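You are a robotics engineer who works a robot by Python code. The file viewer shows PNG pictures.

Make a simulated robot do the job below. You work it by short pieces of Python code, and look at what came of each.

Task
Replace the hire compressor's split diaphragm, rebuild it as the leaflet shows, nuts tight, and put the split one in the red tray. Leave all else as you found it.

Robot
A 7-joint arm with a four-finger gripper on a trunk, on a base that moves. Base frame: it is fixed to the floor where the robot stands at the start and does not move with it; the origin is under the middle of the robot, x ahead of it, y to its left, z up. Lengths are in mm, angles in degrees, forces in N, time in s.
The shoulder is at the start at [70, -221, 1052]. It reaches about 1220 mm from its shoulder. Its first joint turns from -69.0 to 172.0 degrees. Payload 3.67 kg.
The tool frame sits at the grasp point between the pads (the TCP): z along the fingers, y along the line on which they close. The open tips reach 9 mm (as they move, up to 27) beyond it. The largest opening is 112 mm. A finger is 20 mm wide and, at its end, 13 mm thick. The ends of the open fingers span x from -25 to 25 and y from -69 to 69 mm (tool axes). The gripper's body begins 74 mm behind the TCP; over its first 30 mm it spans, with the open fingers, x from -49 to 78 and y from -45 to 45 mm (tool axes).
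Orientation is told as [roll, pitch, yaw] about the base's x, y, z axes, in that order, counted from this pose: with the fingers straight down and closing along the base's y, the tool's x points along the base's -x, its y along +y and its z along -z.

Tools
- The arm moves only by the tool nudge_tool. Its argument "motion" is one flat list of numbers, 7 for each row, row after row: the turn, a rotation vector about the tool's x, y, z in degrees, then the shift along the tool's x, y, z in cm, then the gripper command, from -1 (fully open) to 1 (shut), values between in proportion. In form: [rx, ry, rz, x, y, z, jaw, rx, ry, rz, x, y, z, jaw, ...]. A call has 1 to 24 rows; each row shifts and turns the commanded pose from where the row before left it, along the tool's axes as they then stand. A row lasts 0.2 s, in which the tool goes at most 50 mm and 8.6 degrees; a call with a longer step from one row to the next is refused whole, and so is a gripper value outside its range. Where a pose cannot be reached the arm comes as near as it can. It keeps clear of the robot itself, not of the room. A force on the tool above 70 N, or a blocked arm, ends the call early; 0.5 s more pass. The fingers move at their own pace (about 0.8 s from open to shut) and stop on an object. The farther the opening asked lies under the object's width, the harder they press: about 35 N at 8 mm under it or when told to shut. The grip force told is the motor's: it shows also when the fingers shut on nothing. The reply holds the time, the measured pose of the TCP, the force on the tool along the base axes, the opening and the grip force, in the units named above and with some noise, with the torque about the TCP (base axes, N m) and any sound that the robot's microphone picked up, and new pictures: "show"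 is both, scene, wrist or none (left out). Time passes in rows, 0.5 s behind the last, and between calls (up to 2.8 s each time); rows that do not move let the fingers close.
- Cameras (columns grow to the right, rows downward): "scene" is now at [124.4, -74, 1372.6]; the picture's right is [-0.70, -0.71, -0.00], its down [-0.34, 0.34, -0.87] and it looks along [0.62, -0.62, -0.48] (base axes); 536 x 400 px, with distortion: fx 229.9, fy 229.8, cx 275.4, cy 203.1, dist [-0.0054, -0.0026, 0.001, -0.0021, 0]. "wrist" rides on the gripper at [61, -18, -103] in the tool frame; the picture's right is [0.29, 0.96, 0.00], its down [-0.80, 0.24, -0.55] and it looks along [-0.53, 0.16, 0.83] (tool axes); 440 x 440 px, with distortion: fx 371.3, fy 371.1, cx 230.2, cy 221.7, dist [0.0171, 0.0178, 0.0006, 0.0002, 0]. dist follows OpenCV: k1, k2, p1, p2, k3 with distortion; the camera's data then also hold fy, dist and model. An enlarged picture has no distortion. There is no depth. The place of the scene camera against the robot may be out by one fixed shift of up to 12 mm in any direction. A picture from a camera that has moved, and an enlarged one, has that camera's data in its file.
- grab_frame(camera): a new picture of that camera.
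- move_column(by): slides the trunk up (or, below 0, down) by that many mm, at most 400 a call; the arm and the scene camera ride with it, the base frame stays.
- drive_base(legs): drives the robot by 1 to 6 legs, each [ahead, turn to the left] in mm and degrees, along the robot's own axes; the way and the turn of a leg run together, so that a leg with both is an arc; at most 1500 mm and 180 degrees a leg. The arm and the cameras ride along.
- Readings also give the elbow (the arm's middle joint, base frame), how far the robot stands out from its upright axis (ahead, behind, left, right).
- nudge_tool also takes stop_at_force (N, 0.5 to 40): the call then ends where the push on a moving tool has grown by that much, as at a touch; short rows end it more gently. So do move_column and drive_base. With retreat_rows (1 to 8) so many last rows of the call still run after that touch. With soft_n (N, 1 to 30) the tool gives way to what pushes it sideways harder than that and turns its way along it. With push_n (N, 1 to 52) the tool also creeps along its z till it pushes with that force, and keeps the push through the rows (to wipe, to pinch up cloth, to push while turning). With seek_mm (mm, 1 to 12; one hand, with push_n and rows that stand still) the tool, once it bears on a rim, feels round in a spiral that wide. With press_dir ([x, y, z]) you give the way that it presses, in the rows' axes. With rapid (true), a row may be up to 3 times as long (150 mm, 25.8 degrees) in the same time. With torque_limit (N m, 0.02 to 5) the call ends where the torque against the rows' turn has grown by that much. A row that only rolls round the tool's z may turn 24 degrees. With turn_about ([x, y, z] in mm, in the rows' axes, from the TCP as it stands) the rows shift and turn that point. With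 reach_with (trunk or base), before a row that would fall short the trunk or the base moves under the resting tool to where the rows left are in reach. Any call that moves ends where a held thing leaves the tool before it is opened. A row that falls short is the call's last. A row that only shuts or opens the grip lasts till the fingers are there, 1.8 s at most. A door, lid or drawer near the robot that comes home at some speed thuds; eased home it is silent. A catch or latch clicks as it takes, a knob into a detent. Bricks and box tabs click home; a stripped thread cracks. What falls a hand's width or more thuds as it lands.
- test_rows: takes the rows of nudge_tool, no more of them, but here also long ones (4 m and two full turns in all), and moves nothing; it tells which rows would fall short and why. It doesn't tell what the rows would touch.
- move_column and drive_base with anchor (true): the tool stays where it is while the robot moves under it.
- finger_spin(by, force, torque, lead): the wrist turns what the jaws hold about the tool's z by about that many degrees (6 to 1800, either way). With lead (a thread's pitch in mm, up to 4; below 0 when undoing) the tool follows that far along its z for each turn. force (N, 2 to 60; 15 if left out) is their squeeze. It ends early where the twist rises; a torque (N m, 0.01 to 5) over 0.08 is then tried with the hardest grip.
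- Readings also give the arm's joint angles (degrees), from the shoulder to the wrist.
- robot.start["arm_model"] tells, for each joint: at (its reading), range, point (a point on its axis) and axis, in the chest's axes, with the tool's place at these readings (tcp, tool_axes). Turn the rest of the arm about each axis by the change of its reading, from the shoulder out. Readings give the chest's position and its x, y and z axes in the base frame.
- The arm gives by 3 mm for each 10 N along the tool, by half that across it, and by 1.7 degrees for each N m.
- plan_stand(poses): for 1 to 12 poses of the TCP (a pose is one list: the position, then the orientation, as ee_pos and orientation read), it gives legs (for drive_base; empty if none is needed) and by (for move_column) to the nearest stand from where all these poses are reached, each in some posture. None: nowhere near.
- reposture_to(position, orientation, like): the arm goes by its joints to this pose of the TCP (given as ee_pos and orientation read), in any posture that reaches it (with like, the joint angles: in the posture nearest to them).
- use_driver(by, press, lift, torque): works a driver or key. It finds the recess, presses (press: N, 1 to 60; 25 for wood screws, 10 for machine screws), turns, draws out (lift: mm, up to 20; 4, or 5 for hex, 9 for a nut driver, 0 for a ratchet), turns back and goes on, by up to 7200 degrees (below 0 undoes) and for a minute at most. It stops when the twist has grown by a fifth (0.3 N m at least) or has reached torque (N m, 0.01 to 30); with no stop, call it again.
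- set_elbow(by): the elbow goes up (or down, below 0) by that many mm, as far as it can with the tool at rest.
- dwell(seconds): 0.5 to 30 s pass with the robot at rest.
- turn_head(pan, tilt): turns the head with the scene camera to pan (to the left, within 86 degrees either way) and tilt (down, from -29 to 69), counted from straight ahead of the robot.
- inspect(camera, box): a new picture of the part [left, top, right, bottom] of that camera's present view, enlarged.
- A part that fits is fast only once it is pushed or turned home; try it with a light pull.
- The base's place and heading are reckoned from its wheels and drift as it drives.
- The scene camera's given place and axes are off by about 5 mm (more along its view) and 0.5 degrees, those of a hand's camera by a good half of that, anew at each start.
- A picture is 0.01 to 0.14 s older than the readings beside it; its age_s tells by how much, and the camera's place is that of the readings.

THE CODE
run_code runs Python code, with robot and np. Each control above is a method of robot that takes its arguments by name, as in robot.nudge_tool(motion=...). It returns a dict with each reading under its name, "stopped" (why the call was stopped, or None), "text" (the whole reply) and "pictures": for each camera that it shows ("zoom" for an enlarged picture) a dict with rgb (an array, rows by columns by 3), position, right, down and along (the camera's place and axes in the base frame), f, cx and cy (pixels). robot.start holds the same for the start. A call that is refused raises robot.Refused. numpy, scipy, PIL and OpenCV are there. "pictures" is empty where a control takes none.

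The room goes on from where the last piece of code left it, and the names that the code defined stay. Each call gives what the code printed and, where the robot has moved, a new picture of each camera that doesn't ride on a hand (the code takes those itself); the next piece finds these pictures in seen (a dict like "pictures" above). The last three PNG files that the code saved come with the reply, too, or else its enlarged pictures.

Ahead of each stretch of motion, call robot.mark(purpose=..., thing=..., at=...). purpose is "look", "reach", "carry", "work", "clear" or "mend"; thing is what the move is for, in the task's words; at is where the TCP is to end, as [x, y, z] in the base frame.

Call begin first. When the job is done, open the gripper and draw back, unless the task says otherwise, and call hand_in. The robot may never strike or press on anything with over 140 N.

Request:
begin()

```text
The code runs in /workdir/runs/start0.
t: 0.0
ee_pos: [427.2, -597.5, 1094.5]
orientation: [0.0, 0.0, 0.0]
contact_force: [-0.7, -0.3, -0.3]
wrist_torque: [-0.01, -0.01, -0.01]
finger_gap: 112.0
gripper_force: 0.0
joint angles: [169.6, 0.8, -50.7, 117.6, 9.2, -55.5, -55.6]
elbow: [186.0, -258.4, 1556.2]
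trunk travel left (down, up): [-500.0, 340.0]
robot x, y, heading: [-2.9, -2.7, 0.1]
stands out: [493.0, 280.0, 300.0, 675.0]
chest position: [0.2, 0.3, 1051.6]
chest axes: [[1.0, 0.0, -0.0001], [0.0, 1.0, 0.0004], [0.0001, -0.0004, 1.0]]
head pan, tilt: [-44.7, 29.0]
at 0 s; pictures: scene
```

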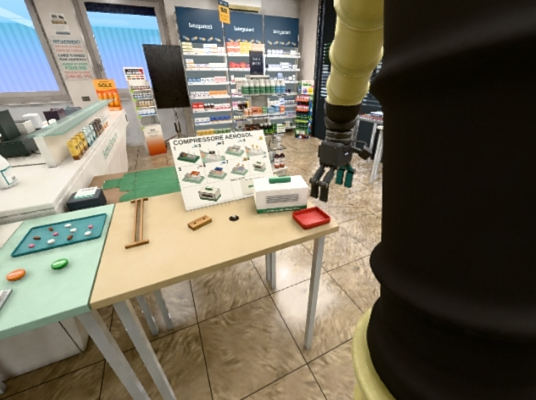

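```python
import numpy as np, cv2
from PIL import Image
print({k:(v if k!='pictures' else None) for k,v in robot.start.items()})
def save(p,name):
    Image.fromarray(p['rgb']).save(name)
r=robot.inspect(camera='scene',box=[160,120,280,215]); save(r['pictures']['zoom'],'a.png'); print(r['text']); print({k:v for k,v in r['pictures']['zoom'].items() if k!='rgb'}, r['pictures']['zoom']['rgb'].shape)
r=robot.inspect(camera='scene',box=[240,160,340,235]); save(r['pictures']['zoom'],'b.png')
r=robot.inspect(camera='scene',box=[115,180,255,260]); save(r['pictures']['zoom'],'c.png')
```

```text
{'stopped': None, 'text': 't: 0.0\nee_pos: [427.2, -597.5, 1094.5]\norientation: [0.0, 0.0, 0.0]\ncontact_force: [-0.7, -0.3, -0.3]\nwrist_torque: [-0.01, -0.01, -0.01]\nfinger_gap: 112.0\ngripper_force: 0.0\njoint angles: [169.6, 0.8, -50.7, 117.6, 9.2, -55.5, -55.6]\nelbow: [186.0, -258.4, 1556.2]\ntrunk travel left (down, up): [-500.0, 340.0]\nrobot x, y, heading: [-2.9, -2.7, 0.1]\nstands out: [493.0, 280.0, 300.0, 675.0]\nchest position: [0.2, 0.3, 1051.6]\nchest axes: [[1.0, 0.0, -0.0001], [0.0, 1.0, 0.0004], [0.0001, -0.0004, 1.0]]\nhead pan, tilt: [-44.7, 29.0]', 't': 0.0, 'ee_pos': [427.2, -597.5, 1094.5], 'orientation': [0.0, 0.0, 0.0], 'contact_force': [-0.7, -0.3, -0.3], 'wrist_torque': [-0.01, -0.01, -0.01], 'finger_gap': 112.0, 'gripper_force': 0.0, 'joint angles': [169.6, 0.8, -50.7, 117.6, 9.2, -55.5, -55.6], 'elbow': [186.0, -258.4, 1556.2], 'trunk travel left (down, up)': [-500.0, 340.0], 'robot x, y, heading': [-2.9, -2.7, 0.1], 'stands out': [493.0, 280.0, 300.0, 675.0], 'chest position': [0.2, 0.3, 1051.6], 'chest axes': [[1.0, 0.0, -0.0001], [0.0, 1.0, 0.0004], [0.0001, -0.0004, 1.0]], 'head pan, tilt': [-44.7, 29.0], 'pictures': None, 'arm_model': {'at': [169.6, 0.79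, -50.74, 117.63, 9.21, -55.46, -55.56], 'range': [[-66.0, 170.0], [-23.0, 147.0], [-147.0, 147.0], [2.0, 144.0], [-164.0, 164.0], [-115.0, 115.0], [-172.0, 172.0]], 'point': [[69.9, -135.7, 0.1], [69.9, -221.0, 0.2], [98.1, -223.1, 153.6], [186.4, -256.3, 507.1], [274.4, -374.3, 449.8], [426.5, -596.1, 265.0], [426.5, -596.2, 210.0]], 'axis': [[0.0, -1.0, 0.0004], [0.9836, -0.0001, -0.1805], [0.1805, -0.0133, 0.9835], [0.7632, 0.6327, -0.1315], [0.466, -0.6798, -0.5663], [-0.825, -0.5651, -0.0005], [0.0009, -0.0005, -1.0]], 'slides': [False, False, False, False, False, False, False], 'tcp': [426.7, -596.3, 43.5], 'tool_axes': [[-1.0, 0.0004, -0.0009], [0.0004, 1.0, -0.0005], [0.0009, -0.0005, -1.0]]}}
4.16 times; it has an f, cx and cy of its own
{'position': array([ 124.4,  -74. , 1372.6]), 'right': array([-7.035e-01, -7.107e-01, -2.000e-04]), 'down': array([-0.3443,  0.3411, -0.8747]), 'along': array([ 0.6217, -0.6153, -0.4846]), 'f': 955.9, 'cx': 497.9, 'cy': 346.1, 'age_s': 0.035} (396, 536, 3)
at 0 s; pictures: a.png, b.png, c.png
```

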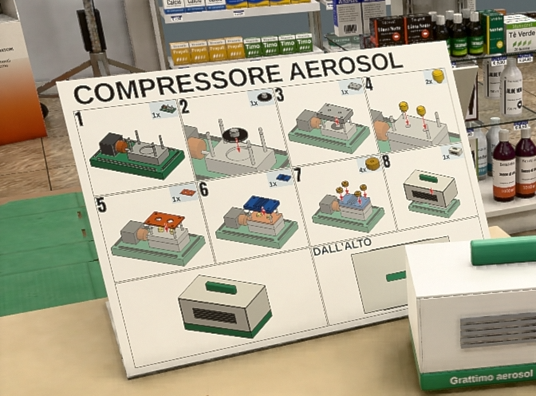

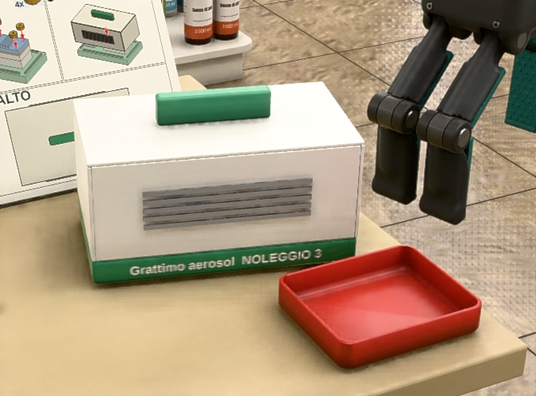

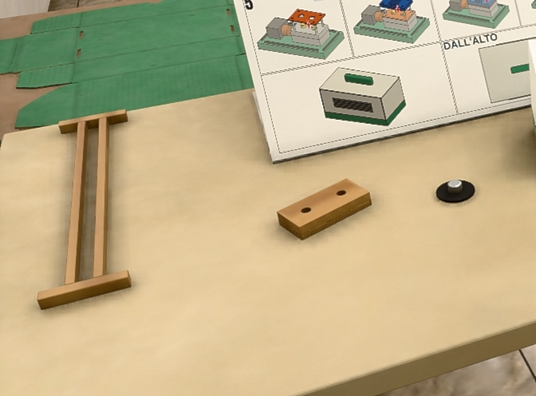

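```python
def zoom(box,name=None,cam='scene',k=1):
    r=robot.inspect(camera=cam,box=list(box)); p=r['pictures']['zoom']
    if name:
        im=Image.fromarray(p['rgb'])
        if k!=1: im=im.resize((int(im.width*k),int(im.height*k)),Image.BICUBIC)
        im.save(name)
    return p
zoom([172,134,226,172],'a.png',k=2)
zoom([216,128,270,166],'b.png',k=2)
zoom([178,155,232,193],'c.png',k=2)
```

```text
at 0 s; pictures: a.png, b.png, c.png
```

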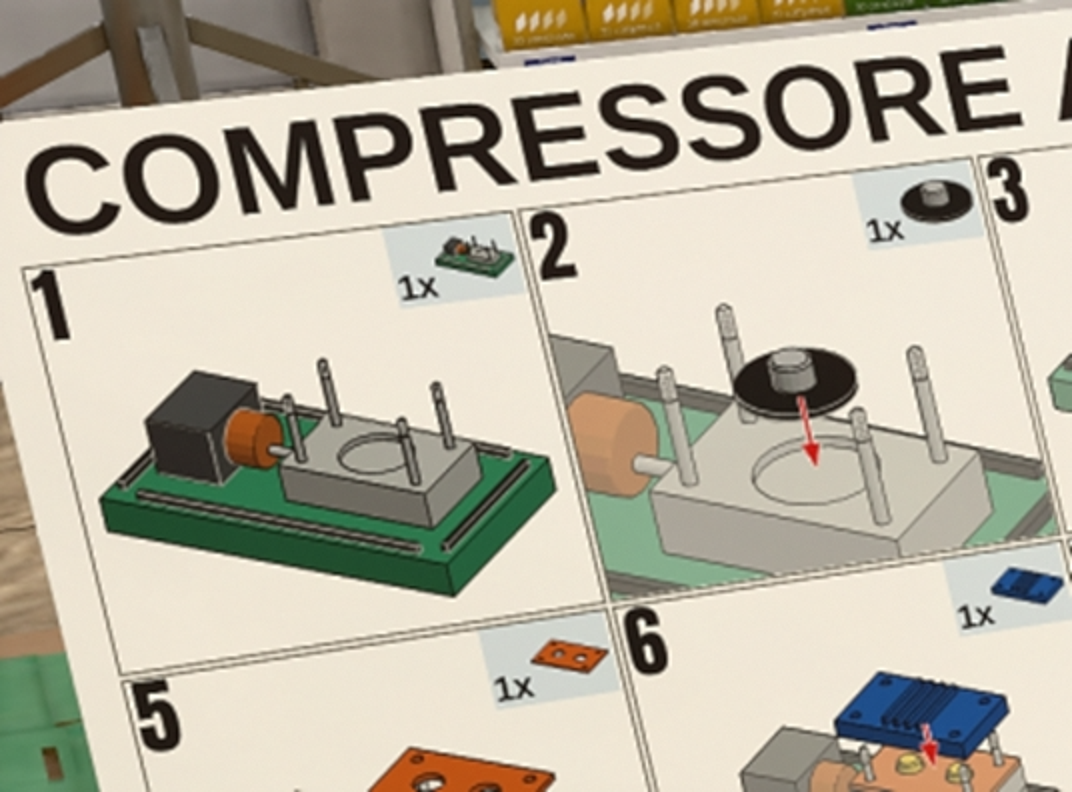

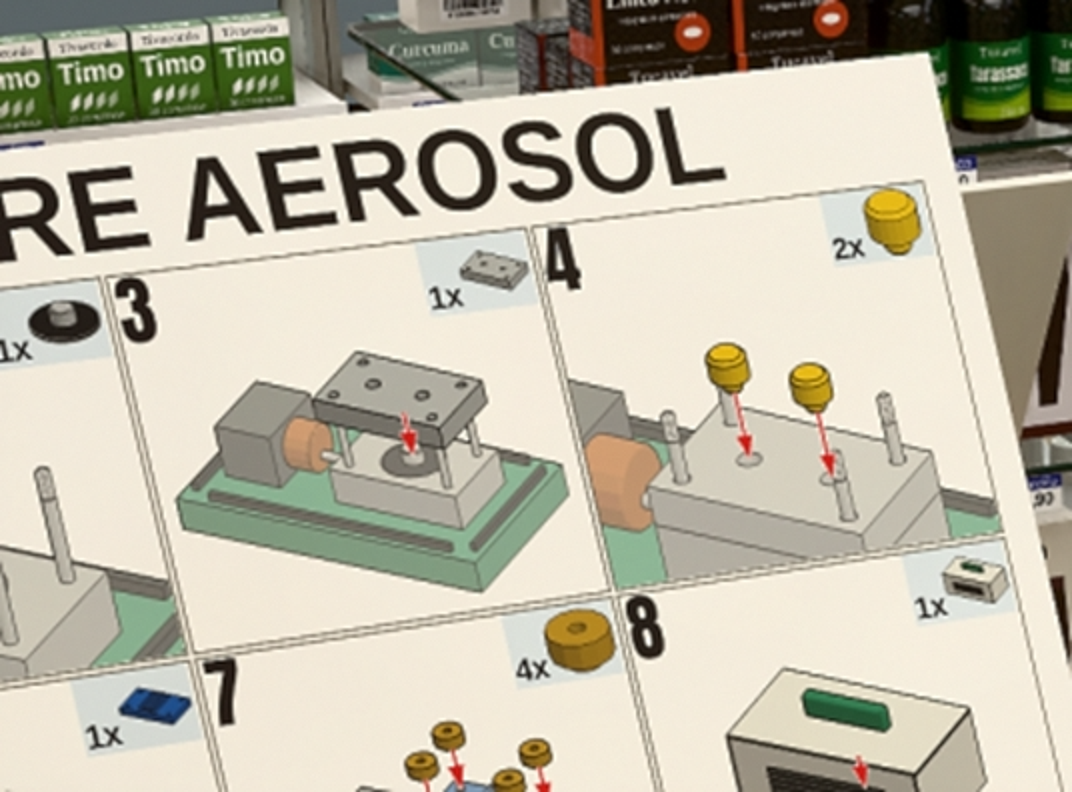

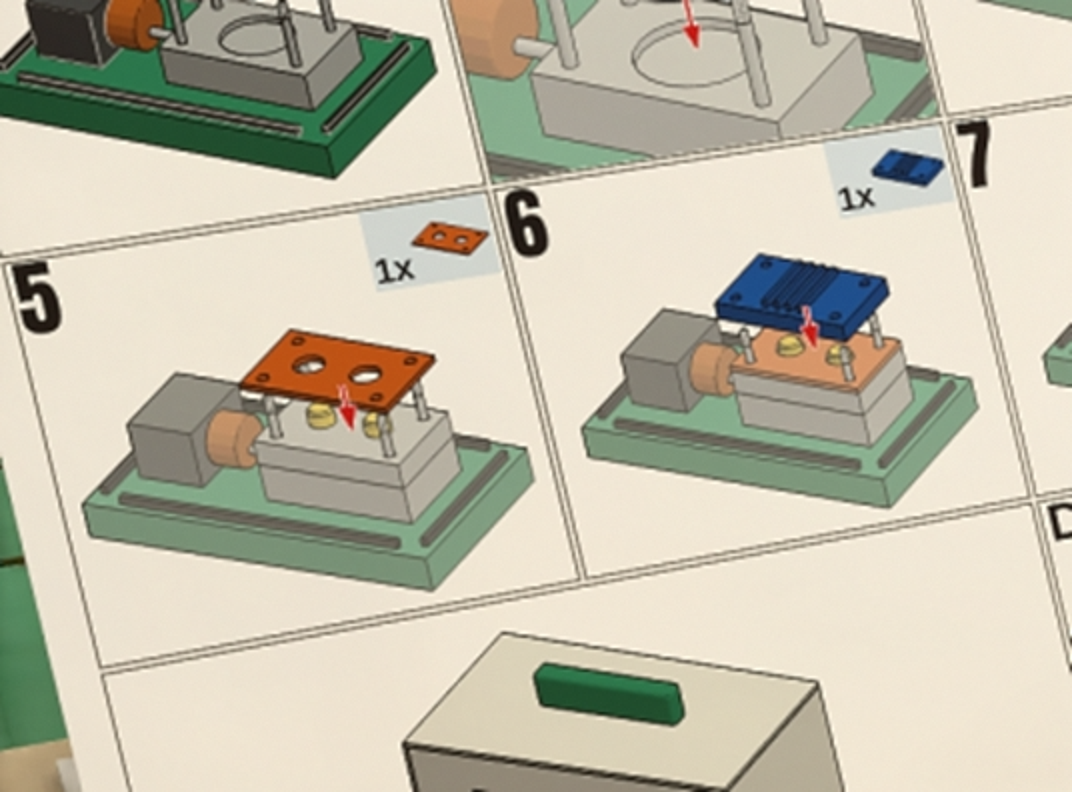

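```python
zoom([220,148,274,186],'a.png',k=2)
zoom([182,205,246,240],'b.png',k=2)
r=robot.grab_frame(camera='wrist'); save(r['pictures']['wrist'],'c.png'); print({k:v for k,v in r['pictures']['wrist'].items() if k!='rgb'})
```

```text
{'position': array([ 366.1, -615.2, 1197.5]), 'right': array([-0.2876,  0.9577, -0.    ]), 'down': array([0.7967, 0.2393, 0.555 ]), 'along': array([ 0.5316,  0.1595, -0.8319]), 'f': 371.3, 'cx': 230.2, 'cy': 221.7, 'fy': 371.1, 'dist': array([0.0171, 0.0178, 0.0006, 0.0002, 0.    ]), 'model': 'radial', 'age_s': 0.037}
at 0 s; pictures: a.png, b.png, c.png
```

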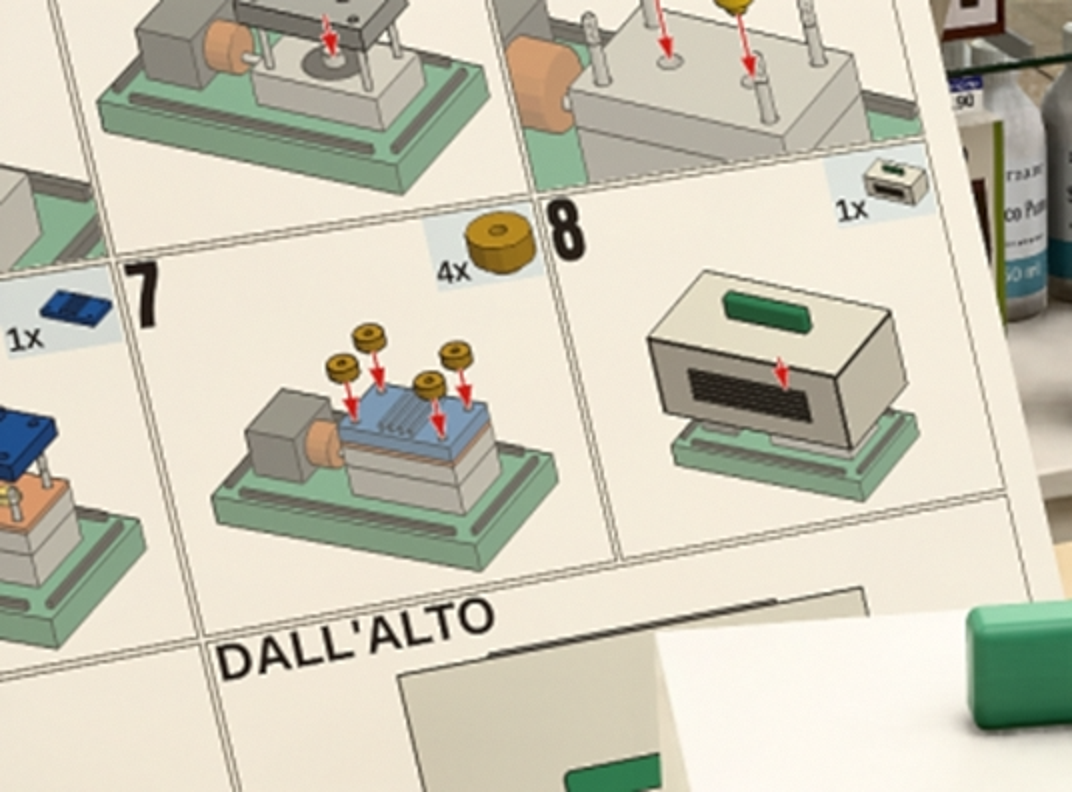

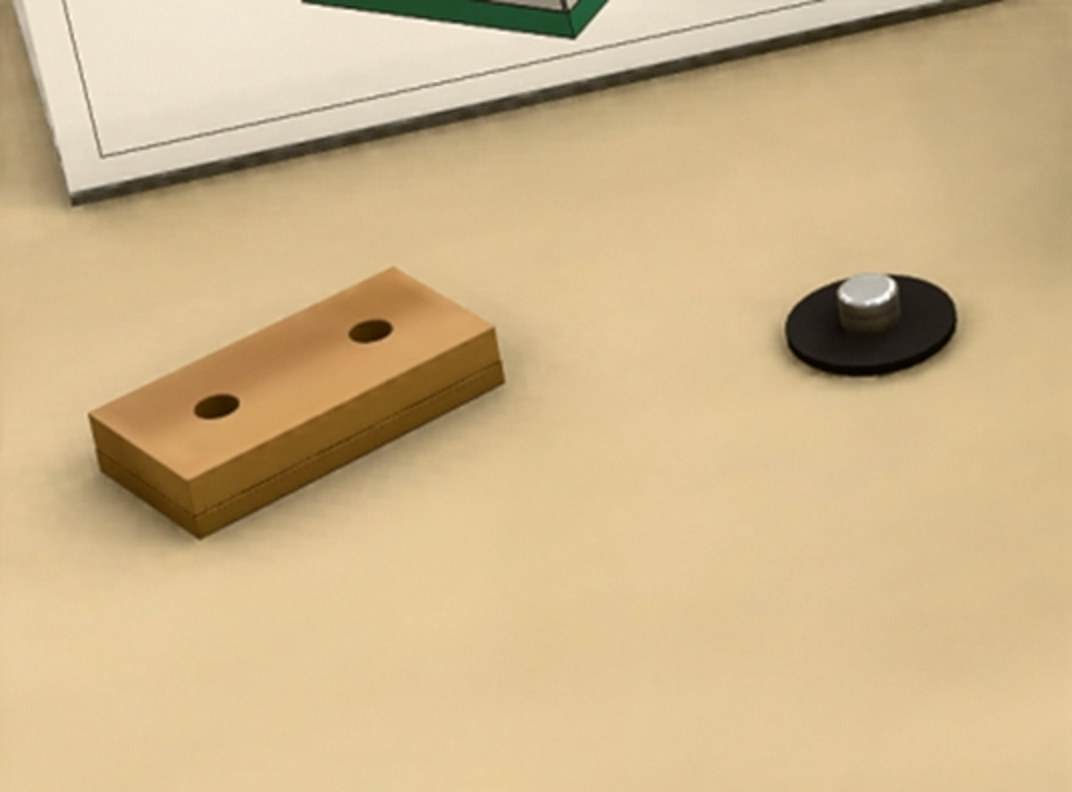

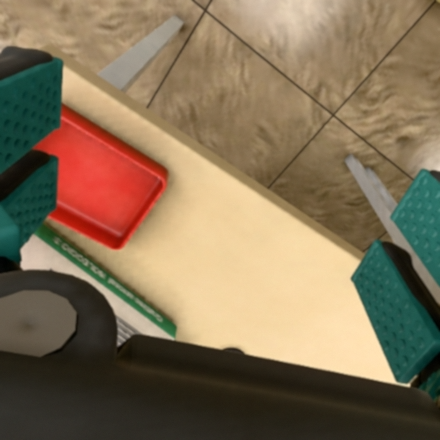

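```python
from scipy.spatial.transform import Rotation as Rot
from scipy.optimize import least_squares
def ray(p,u,v):
    if 'dist' in p and p['dist'] is not None:
        K=np.array([[p['f'],0,p['cx']],[0,p.get('fy',p['f']),p['cy']],[0,0,1.]])
        x,y=cv2.undistortPoints(np.array([[[u,v]]],float),K,np.array(p['dist'],float))[0,0]
    else:
        x=(u-p['cx'])/p['f']; y=(v-p['cy'])/p.get('fy',p['f'])
    d=x*np.array(p['right'])+y*np.array(p['down'])+np.array(p['along'])
    return np.array(p['position'],float),d/np.linalg.norm(d)
def onz(p,u,v,z):
    o,d=ray(p,u,v); return o+d*(z-o[2])/d[2]
def proj(p,X):
    X=np.atleast_2d(np.array(X,float))-np.array(p['position'])
    c=np.stack([X@np.array(p['right']),X@np.array(p['down']),X@np.array(p['along'])],1)
    x=c[:,0]/c[:,2]; y=c[:,1]/c[:,2]
    if 'dist' in p and p['dist'] is not None:
        k1,k2,p1,p2,k3=p['dist']; r2=x*x+y*y; f=1+k1*r2+k2*r2*r2+k3*r2**3
        x,y=x*f+2*p1*x*y+p2*(r2+2*x*x), y*f+p1*(r2+2*y*y)+2*p2*x*y
    return np.stack([p['f']*x+p['cx'],p.get('fy',p['f'])*y+p['cy']],1)
def tri(obs):
    A=np.zeros((3,3)); b=np.zeros(3); R=[]
    for p,u,v in obs:
        o,d=ray(p,u,v); M=np.eye(3)-np.outer(d,d); A+=M; b+=M@o; R.append((o,M))
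    X=np.linalg.solve(A,b)
    return X.round(1),[round(float(np.linalg.norm(M@(X-o))),1) for o,M in R]
np.set_printoptions(suppress=True,precision=2,linewidth=150)
W0=r['pictures']['wrist']
S0=robot.start['pictures']['scene']
zA=zoom([245,165,345,240],'a.png',k=2)
zB=zoom([0,80,220,360],'b.png',cam='wrist',k=2)
zC=zoom([300,130,380,210],'c.png',k=2)
print(zA['rgb'].shape,zB['rgb'].shape)
```

```text
(396, 536, 3) (440, 440, 3)
at 0 s; pictures: a.png, b.png, c.png
```

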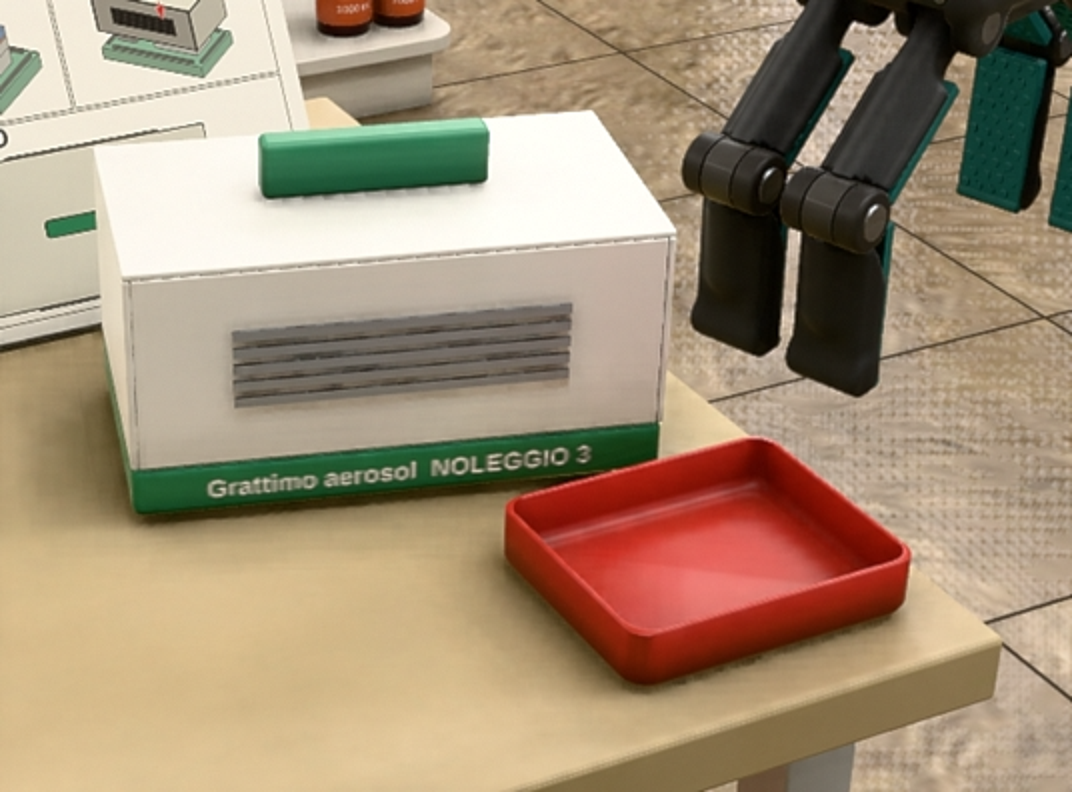

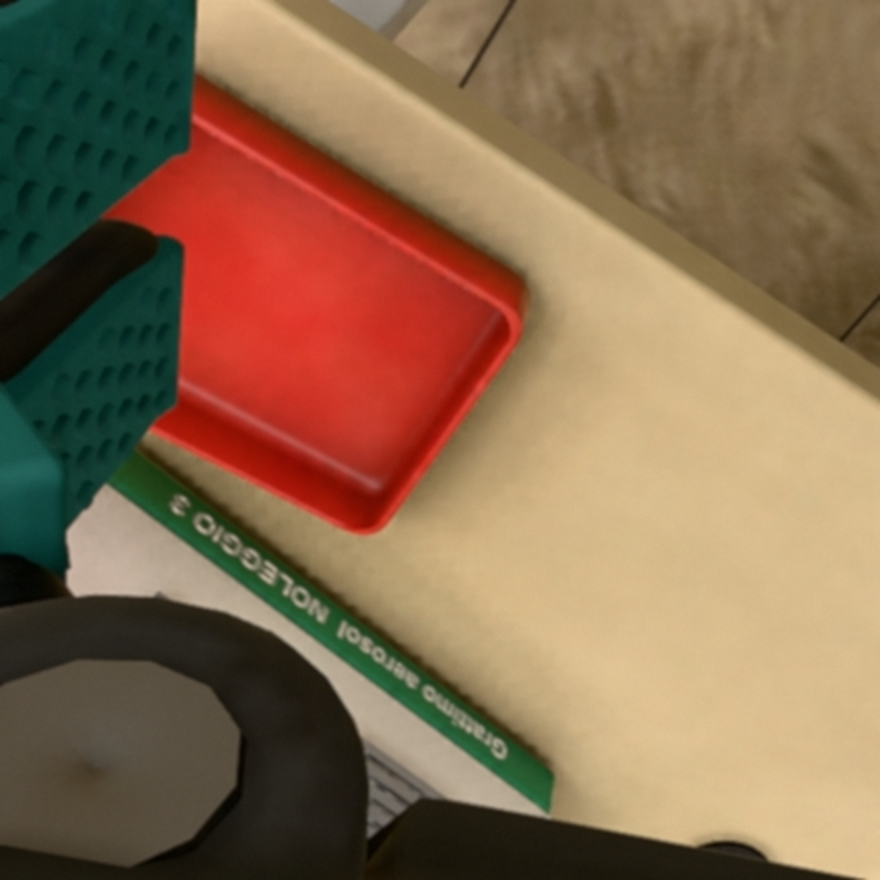

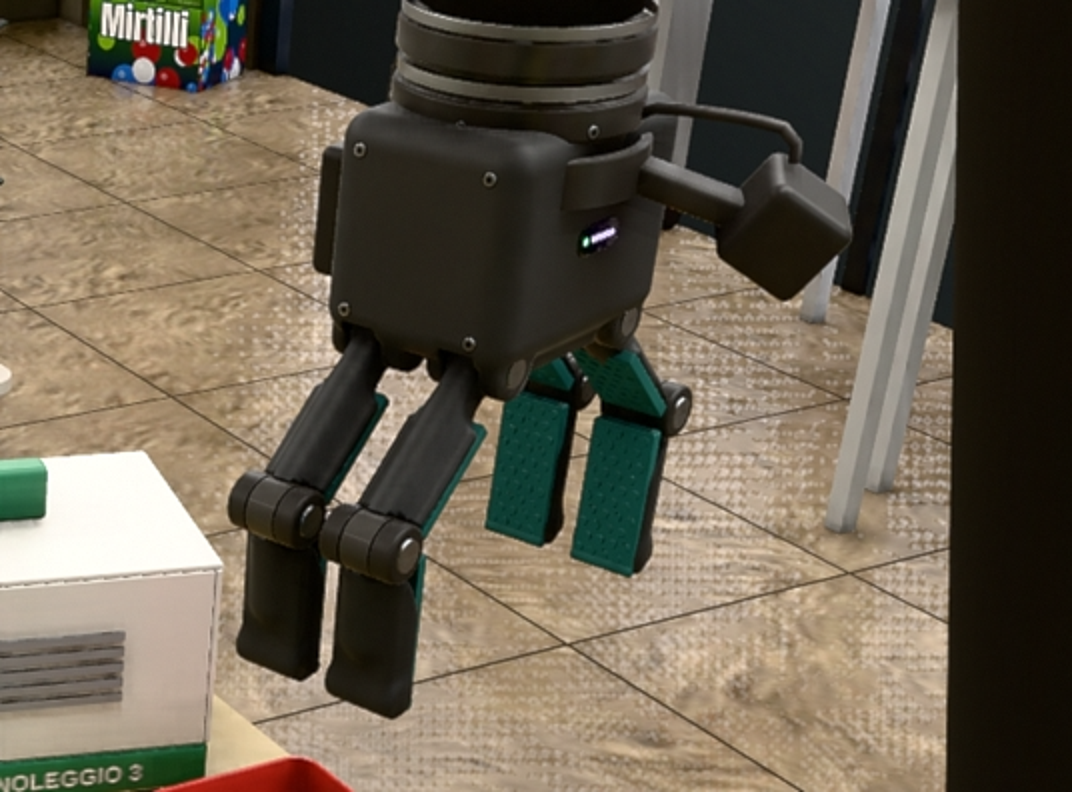

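```python
for n,a,b in [('base bot',(135,513),(555,773)),('base top',(131,470),(550,812)),('tray bl',(508,507),(372,532)),('tray fl',(640,635),(520,325)),('G',(213,488),(497,750)),('3',(584,455),(180,505))]:
    print(n,tri([(zA,a[0]/2,a[1]/2),(zB,b[0]/2,b[1]/2)]))
# finger tips in the scene camera
for q in [(-25,69,9),(25,69,9),(-25,56,9),(25,56,9),(-25,-56,9),(25,-56,9),(5,-56,9),(-5,-56,9)]:
    X=np.array([427.2-q[0],-597.5+q[1],1094.5-q[2]]); print(q,proj(zC,X)*2)
```

```text
base bot (array([ 732.9, -573.9,  888.1]), [1.8, 1.8])
base top (array([ 733.5, -573.5,  906.7]), [2.1, 2.1])
tray bl (array([ 616.6, -655.3,  906.9]), [1.4, 1.4])
tray fl (array([ 530.2, -624.9,  907.4]), [1.1, 1.1])
G (array([ 716. , -598.6,  896.5]), [1.3, 1.3])
3 (array([ 631.2, -716.8,  897.8]), [1.5, 1.5])
(-25, 69, 9) [[233.04 662.47]]
(25, 69, 9) [[385.25 725.12]]
(-25, 56, 9) [[261.92 647.33]]
(25, 56, 9) [[413.6  708.36]]
(-25, -56, 9) [[483.44 531.25]]
(25, -56, 9) [[629.79 580.59]]
(5, -56, 9) [[569.65 560.32]]
(-5, -56, 9) [[540.39 550.45]]
at 0 s; pictures: none, as the robot has not moved
```

```python
def ortho(p,z,x0,x1,y0,y1,s=1.0,grid=50,name=None,T=None):
    # picture: up = +x, left = +y
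    xs=np.arange(x1,x0,-1/s); ys=np.arange(y1,y0,-1/s)
    X,Y=np.meshgrid(xs,ys,indexing='ij')
    P=np.stack([X.ravel(),Y.ravel(),np.full(X.size,z)],1)
    if T is not None: P=T(P)
    uv=proj(p,P).reshape(len(xs),len(ys),2).astype(np.float32)
    im=cv2.remap(p['rgb'],uv[...,0],uv[...,1],cv2.INTER_CUBIC)
    if grid:
        for x in np.arange(np.ceil(x0/grid)*grid,x1,grid):
            r_=int((x1-x)*s); cv2.line(im,(0,r_),(im.shape[1],r_),(0,120,255),1); cv2.putText(im,str(int(x)),(2,r_-2),0,0.4,(255,0,0),1)
        for y in np.arange(np.ceil(y0/grid)*grid,y1,grid):
            c_=int((y1-y)*s); cv2.line(im,(c_,0),(c_,im.shape[0]),(0,120,255),1); cv2.putText(im,str(int(y)),(c_+2,12),0,0.4,(255,0,0),1)
    if name: Image.fromarray(im).save(name)
    return im
zT=zoom([80,120,350,320],'b.png',k=2)
ortho(zT,886,400,1300,-950,150,s=1.0,grid=100,name='a.png');
zR=zoom([105,190,190,255],'c.png',k=2)
```

```text
at 0 s; pictures: b.png, a.png, c.png
```

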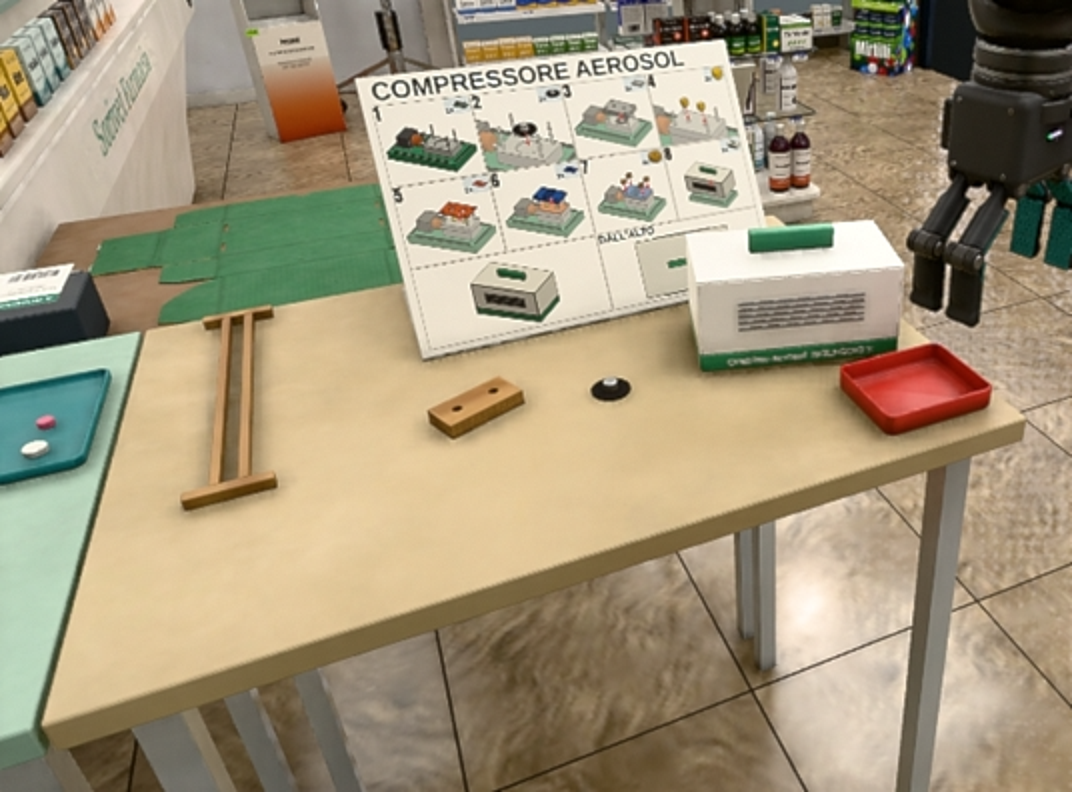

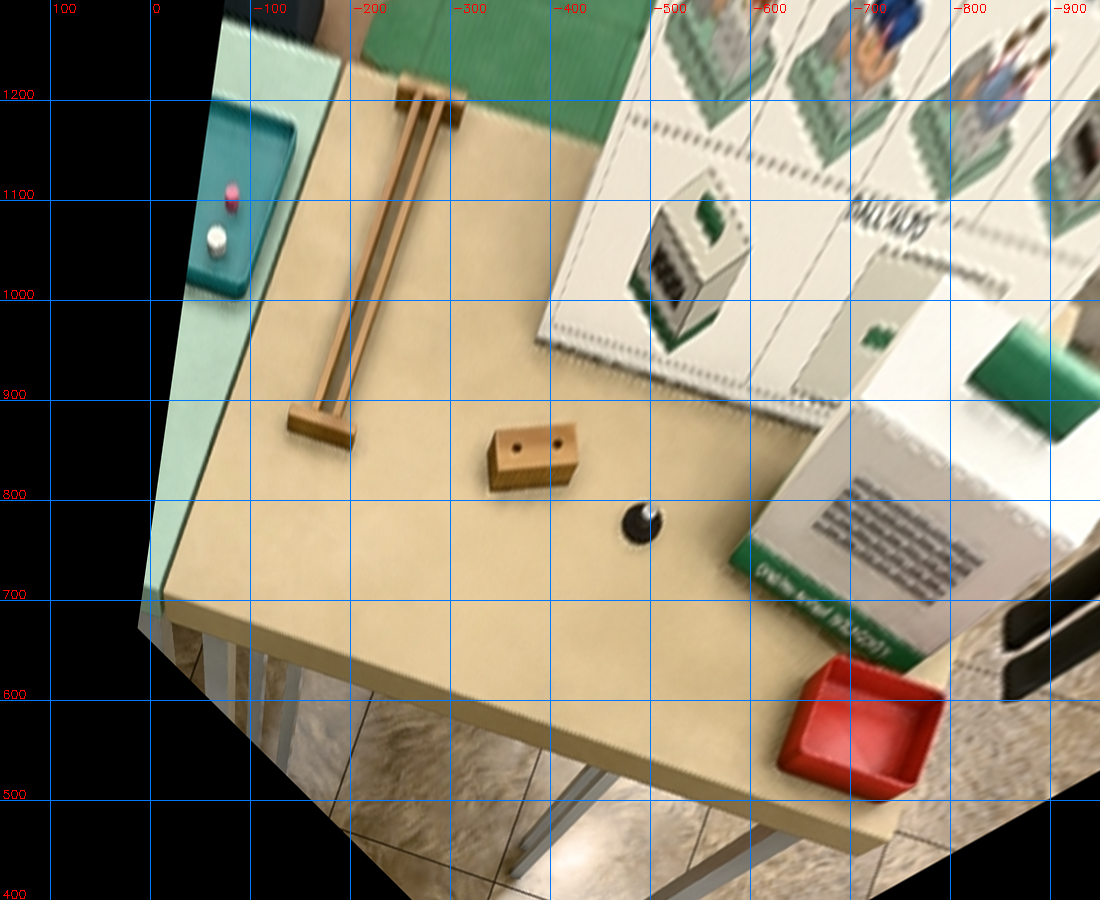

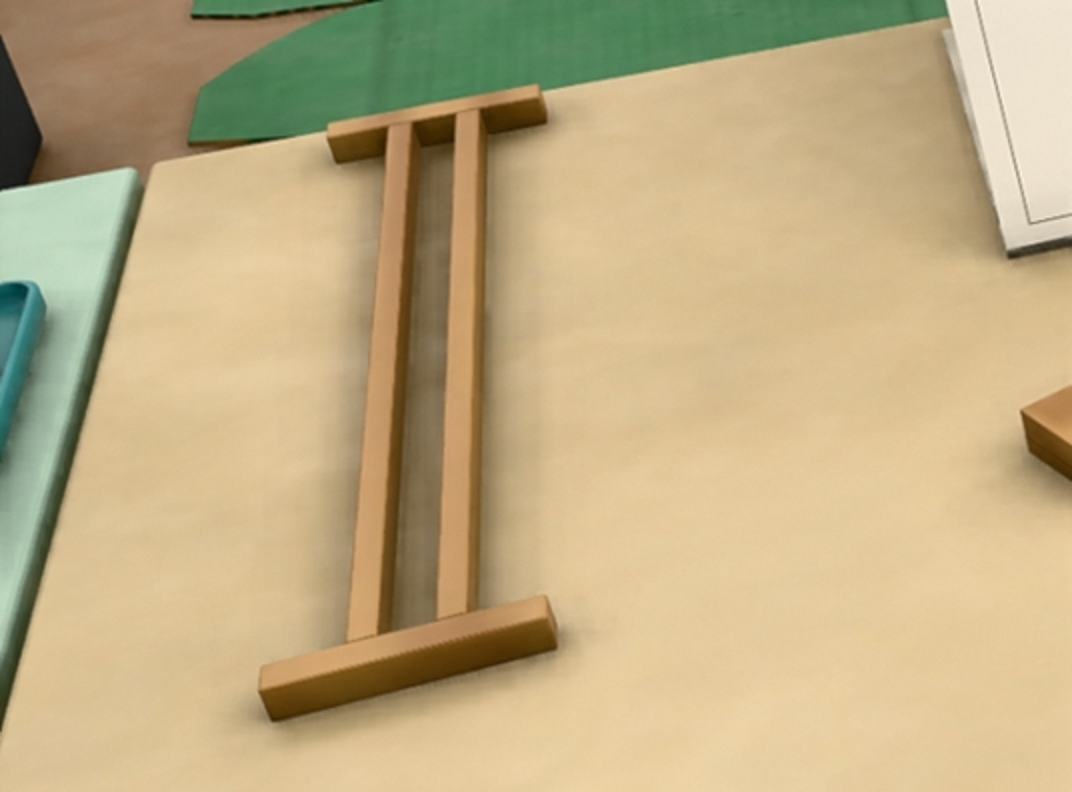

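```python
ZT=887
A=onz(zA,135/2,513/2,ZT+1); print('front left bottom',A)
Bq=onz(zA,659/2,423/2,906.7); Aq=onz(zA,131/2,470/2,906.7); print(Aq,Bq,np.linalg.norm(Bq-Aq),np.degrees(np.arctan2(*(Aq-Bq)[[1,0]])))
for z in (1000,1005,1010,995):
    c=[onz(zA,u/2,v/2,z) for u,v in [(122,277),(676,234),(592,111),(94,148)]]
    print(z,np.array(c)[:,:2].ravel(), [round(np.linalg.norm(c[i]-c[(i+1)%4]),1) for i in range(4)])
for z in (897,902,907):
    print(z,[onz(zR,u/2,v/2,z) for u,v in [(259,688),(552,616),(540,86),(327,123)]])
print([onz(zR,u/2,v/2,ZT) for u,v in [(272,721),(557,648)]])
poses=[[690,-700,960,0,0,54],[1130,-258,925,0,0,-18.5],[1030,-224,925,0,0,-18.5],[560,-690,930,0,0,0],[840,-380,930,0,0,0]]
print(robot.plan_stand(poses=poses)['text'])
```

```text
front left bottom [ 736.02 -575.38  888.  ]
[ 737.06 -575.24  906.7 ] [ 619.09 -745.68  906.7 ] 207.28815873712549 55.312345331999474
1000 [ 717.76 -559.41  603.15 -725.66  700.53 -794.9   813.44 -626.56] [np.float64(201.9), np.float64(119.5), np.float64(202.7), np.float64(116.9)]
1005 [ 709.8  -552.9   596.73 -716.91  692.8  -785.23  804.19 -619.14] [np.float64(199.2), np.float64(117.9), np.float64(200.0), np.float64(115.3)]
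1010 [ 701.83 -546.38  590.3  -708.17  685.07 -775.55  794.95 -611.73] [np.float64(196.5), np.float64(116.3), np.float64(197.3), np.float64(113.8)]
995 [ 725.72 -565.92  609.58 -734.4   708.26 -804.58  822.68 -633.97] [np.float64(204.6), np.float64(121.1), np.float64(205.4), np.float64(118.5)]
897 [array([ 869.51, -136.79,  897.  ]), array([ 847.06, -202.2 ,  897.  ]), array([1177.28, -311.83,  897.  ]), array([1200.87, -247.  ,  897.  ])]
902 [array([ 861.68, -136.13,  902.  ]), array([ 839.46, -200.86,  902.  ]), array([1166.21, -309.33,  902.  ]), array([1189.55, -245.18,  902.  ])]
907 [array([ 853.85, -135.47,  907.  ]), array([ 831.86, -199.51,  907.  ]), array([1155.15, -306.83,  907.  ]), array([1178.24, -243.37,  907.  ])]
[array([ 867.88, -136.58,  887.  ]), array([ 846.7 , -200.83,  887.  ])]
legs: [[300.0, 0.0]]
by: 0.0
at 0 s; pictures: scene
```

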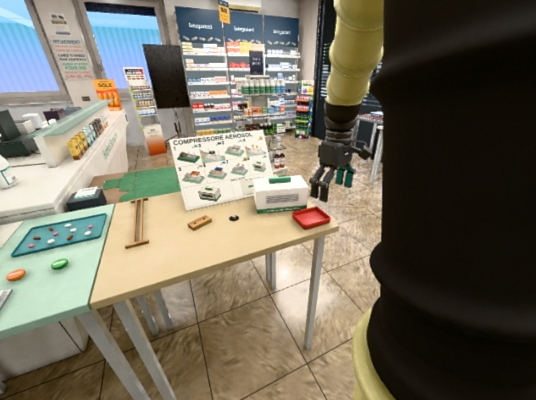

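```python
R0=np.diag([-1.,1.,-1.])
def Rof(o): return Rot.from_euler('xyz',o,degrees=True).as_matrix()@R0
def oof(R): return Rot.from_matrix(R@R0).as_euler('xyz',degrees=True)
def Ry(yaw): return Rof([0,0,yaw])
def jaw(gap): return float(np.clip(1-gap/56.,-1,1))
LOG=[]
def brief(r):
    LOG.append({k:v for k,v in r.items() if k!='pictures'})
    print('t',r.get('t'),'pos',r.get('ee_pos'),'ori',r.get('orientation'),'F',r.get('contact_force'),'T',r.get('wrist_torque'),'gap',r.get('finger_gap'),'gf',r.get('gripper_force'),'stop',r.get('stopped'))
    known=('t:','ee_pos','orientation','contact_force','wrist_torque','finger_gap','gripper_force','elbow','trunk travel','robot x','stands out','chest','head pan')
    for l in r['text'].split('\n'):
        if not l.startswith(known): print('   ',l)
robot.mark(purpose='reach',thing="the hire compressor's cover",at=[505,-725,1094])
r=robot.drive_base(legs=[[260,-16]]); brief(r); print(r['robot x, y, heading'])
robot.mark(purpose='look',thing='the hire compressor and the parts rack',at=r['ee_pos'])
r=robot.turn_head(pan=-24,tilt=42); brief(r); last=r
```

```text
t 2.4 pos [504.2, -730.7, 1094.8] ori [0.0, 0.0, -16.4] F [-0.6, -0.6, -1.3] T [0.0, -0.02, 0.03] gap 112.0 gf 0.0 stop None
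    joint angles: [169.6, 0.8, -50.7, 117.6, 9.2, -55.5, -55.5]
[267.2, -36.7, -16.4]
t 3.6 pos [503.9, -730.9, 1094.6] ori [0.0, 0.0, -16.4] F [-0.1, 0.6, 0.0] T [0.0, -0.02, -0.01] gap 112.0 gf 0.1 stop None
    joint angles: [169.6, 0.8, -50.7, 117.6, 9.2, -55.5, -55.5]
at 4 s; pictures: scene
```

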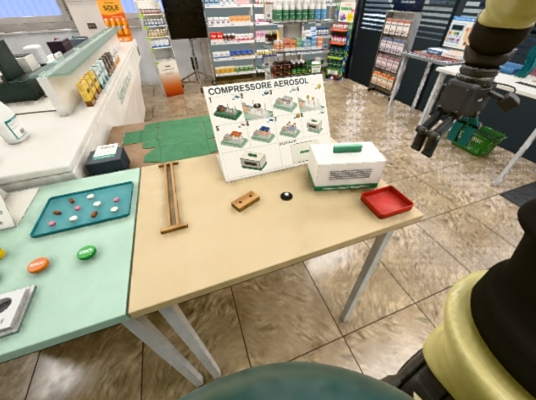

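```python
S1=seen['scene']; print({k:v for k,v in S1.items() if k!='rgb'})
z1A=zoom([298,130,398,205],'a.png',k=2)
z1T=zoom([120,120,430,350])
ortho(z1T,887,400,1300,-950,150,s=1.0,grid=100,name='b.png');
r=robot.grab_frame(camera='wrist'); W1=r['pictures']['wrist']; Image.fromarray(W1['rgb']).resize((880,880),Image.BICUBIC).save('c.png')
```

```text
{'position': array([ 383.5, -114.2, 1349.8]), 'right': array([-0.65, -0.76, -0.  ]), 'down': array([-0.51,  0.43, -0.74]), 'along': array([ 0.57, -0.48, -0.67]), 'f': 229.9, 'cx': 275.4, 'cy': 203.1, 'fy': 229.8, 'dist': array([-0.01, -0.  ,  0.  , -0.  ,  0.  ]), 'model': 'radial', 'age_s': 0.02}
at 4 s; pictures: a.png, b.png, c.png
```

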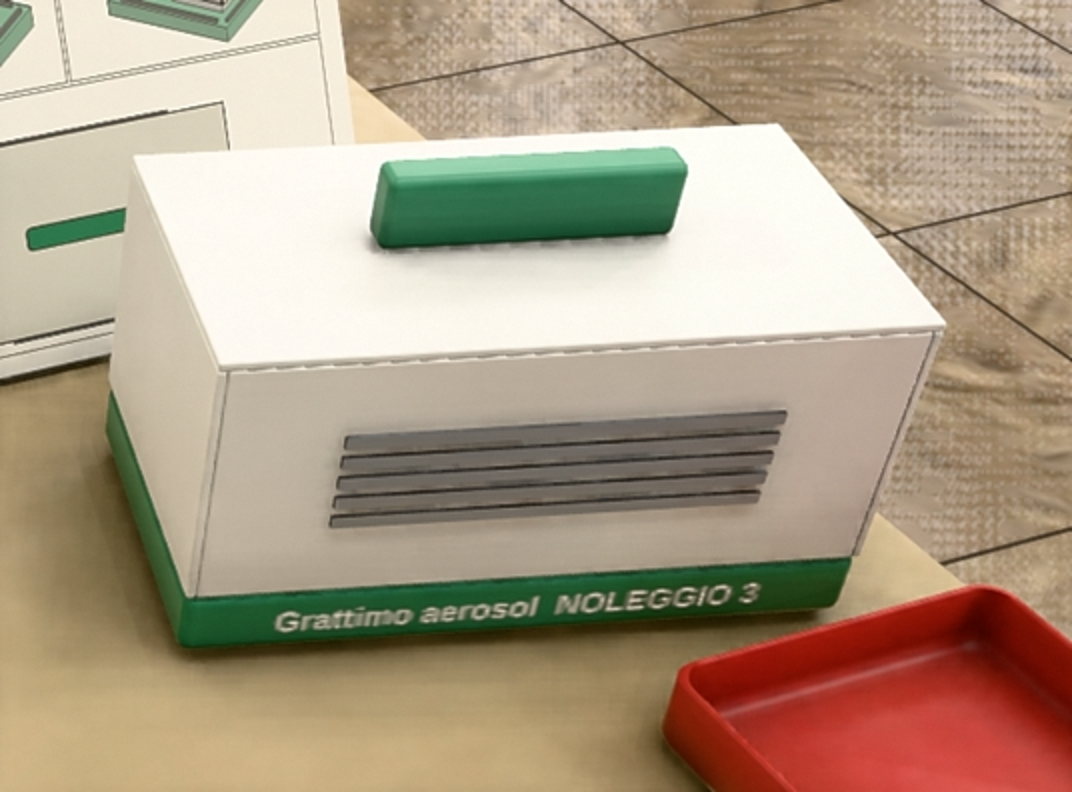

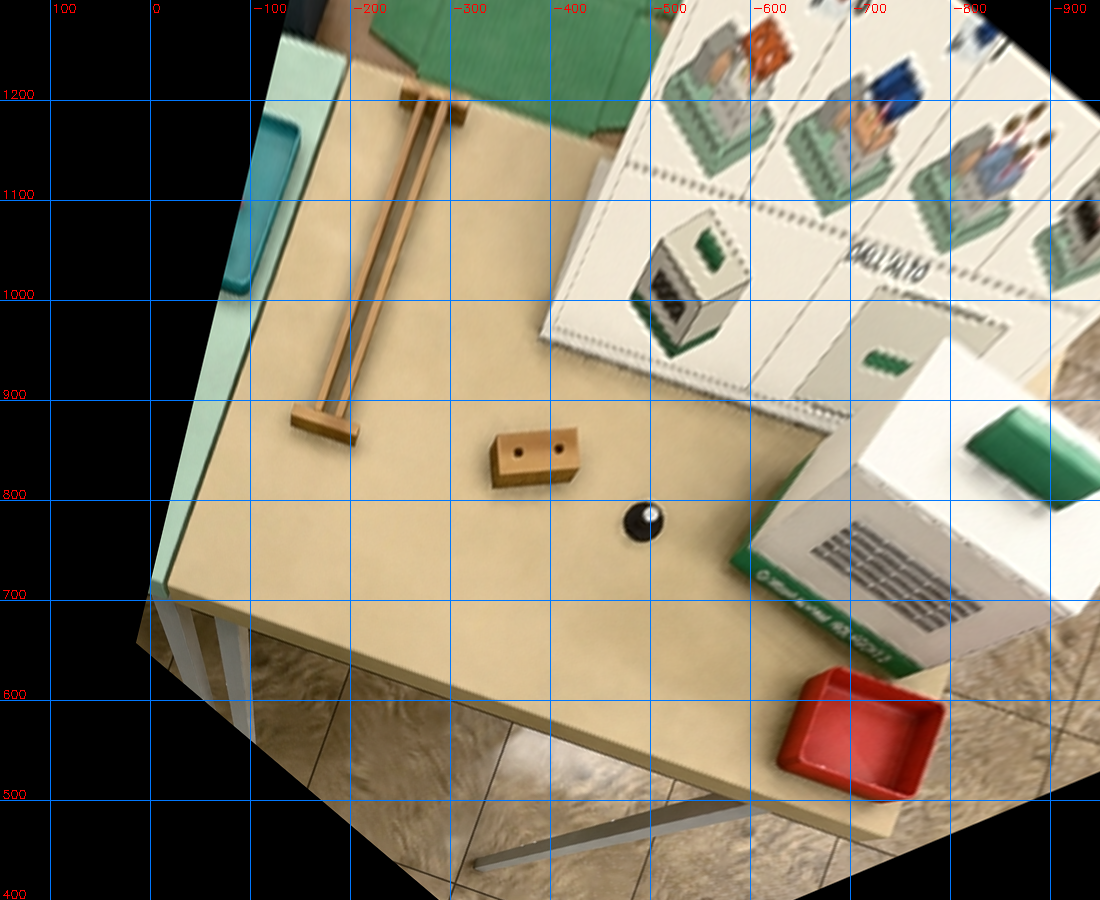

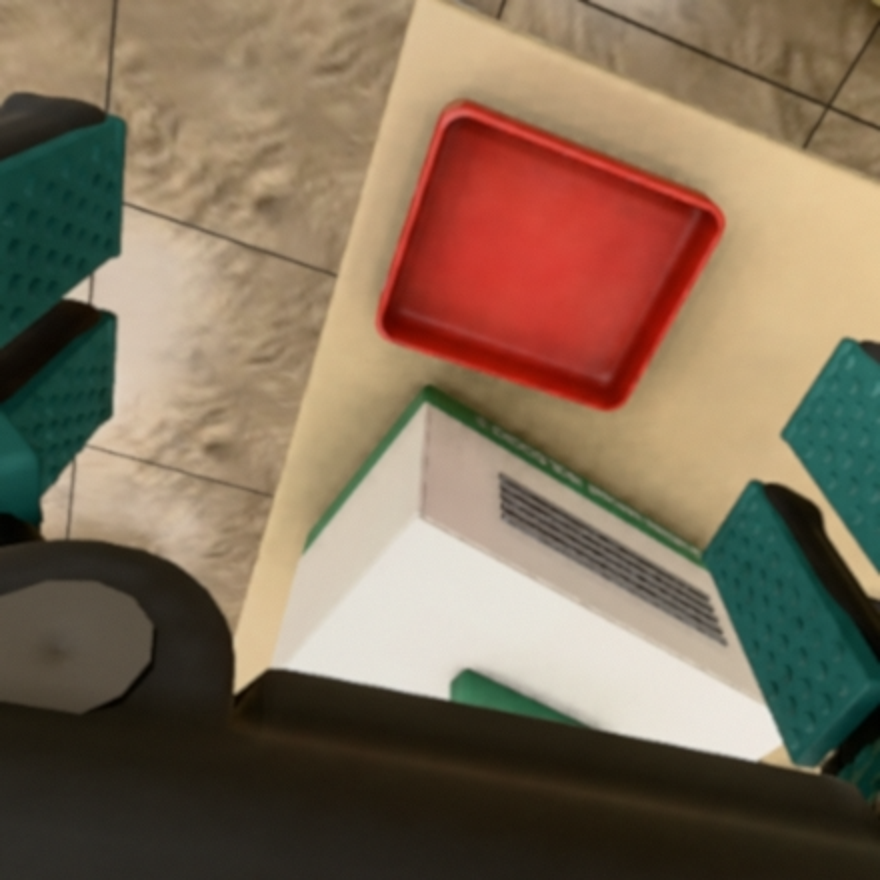

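```python
for n,a,b in [('top fr',(945,325),(421,517)),('base fr top',(856,555),(428,401)),('base fr bot',(834,607),(428,386)),('grille tr',(787,410),(501,520)),('grille br',(759,500),(500,474)),('grille tl',(345,436),(724,645))]:
    print(n,tri([(z1A,a[0]/2,a[1]/2),(W1,b[0]/2,b[1]/2)]))
for z in (985,988,991):
    c=np.array([onz(z1A,u/2,v/2,z) for u,v in [(219,367),(945,325),(779,124),(134,156)]])
    print(z,c[:,:2].ravel(), [round(np.linalg.norm(c[i]-c[(i+1)%4]),1) for i in range(4)],c.mean(0), np.degrees(np.arctan2(*(c[0]-c[1]+c[3]-c[2])[[1,0]])))
print([onz(z1A,u/2,v/2,988) for u,v in [(380,249),(672,234)]])
for z in (1008,1010,1012): print([onz(z1A,u/2,v/2,z) for u,v in [(390,180),(688,165),(678,147),(381,161)]])
print([onz(z1A,u/2,v/2,906) for u,v in [(186,598),(856,555),(109,390)]])
```

```text
top fr (array([ 615.7, -744.9,  988.4]), [2.1, 2.1])
base fr top (array([ 615.6, -745.2,  907.2]), [2.9, 2.9])
base fr bot (array([ 617.7, -746. ,  887. ]), [1.6, 1.6])
grille tr (array([ 638. , -713.8,  962.5]), [1.8, 1.8])
grille br (array([ 636.9, -712.9,  932. ]), [1.8, 1.8])
grille tl (array([ 712.4, -607.5,  961.9]), [1.6, 1.6])
985 [ 739.31 -579.5   620.4  -753.37  719.22 -824.9   838.83 -650.94] [np.float64(210.6), np.float64(122.0), np.float64(211.1), np.float64(122.5)] [ 729.44 -702.18  985.  ] 55.55901661099952
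988 [ 736.39 -575.67  618.45 -748.12  716.46 -819.05  835.08 -646.53] [np.float64(208.9), np.float64(121.0), np.float64(209.4), np.float64(121.5)] [ 726.6  -697.34  988.  ] 55.55901661099952
991 [ 733.46 -571.85  616.5  -742.86  713.7  -813.21  831.34 -642.12] [np.float64(207.2), np.float64(120.0), np.float64(207.6), np.float64(120.5)] [ 723.75 -692.51  991.  ] 55.55901661099951
[array([ 748.63, -659.97,  988.  ]), array([ 697.97, -733.18,  988.  ])]
[array([ 751.86, -663.21, 1008.  ]), array([ 700.98, -737.08, 1008.  ]), array([ 709.32, -744.37, 1008.  ]), array([ 760.91, -670.29, 1008.  ])]
[array([ 749.71, -660.  , 1010.  ]), array([ 699.12, -733.43, 1010.  ]), array([ 707.41, -740.68, 1010.  ]), array([ 758.7 , -667.04, 1010.  ])]
[array([ 747.55, -656.79, 1012.  ]), array([ 697.26, -729.79, 1012.  ]), array([ 705.51, -737.  , 1012.  ]), array([ 756.5 , -663.78, 1012.  ])]
[array([ 737.51, -577.44,  906.  ]), array([ 619.57, -749.25,  906.  ]), array([ 830.64, -641.71,  906.  ])]
at 4 s; pictures: none, as the robot has not moved
```

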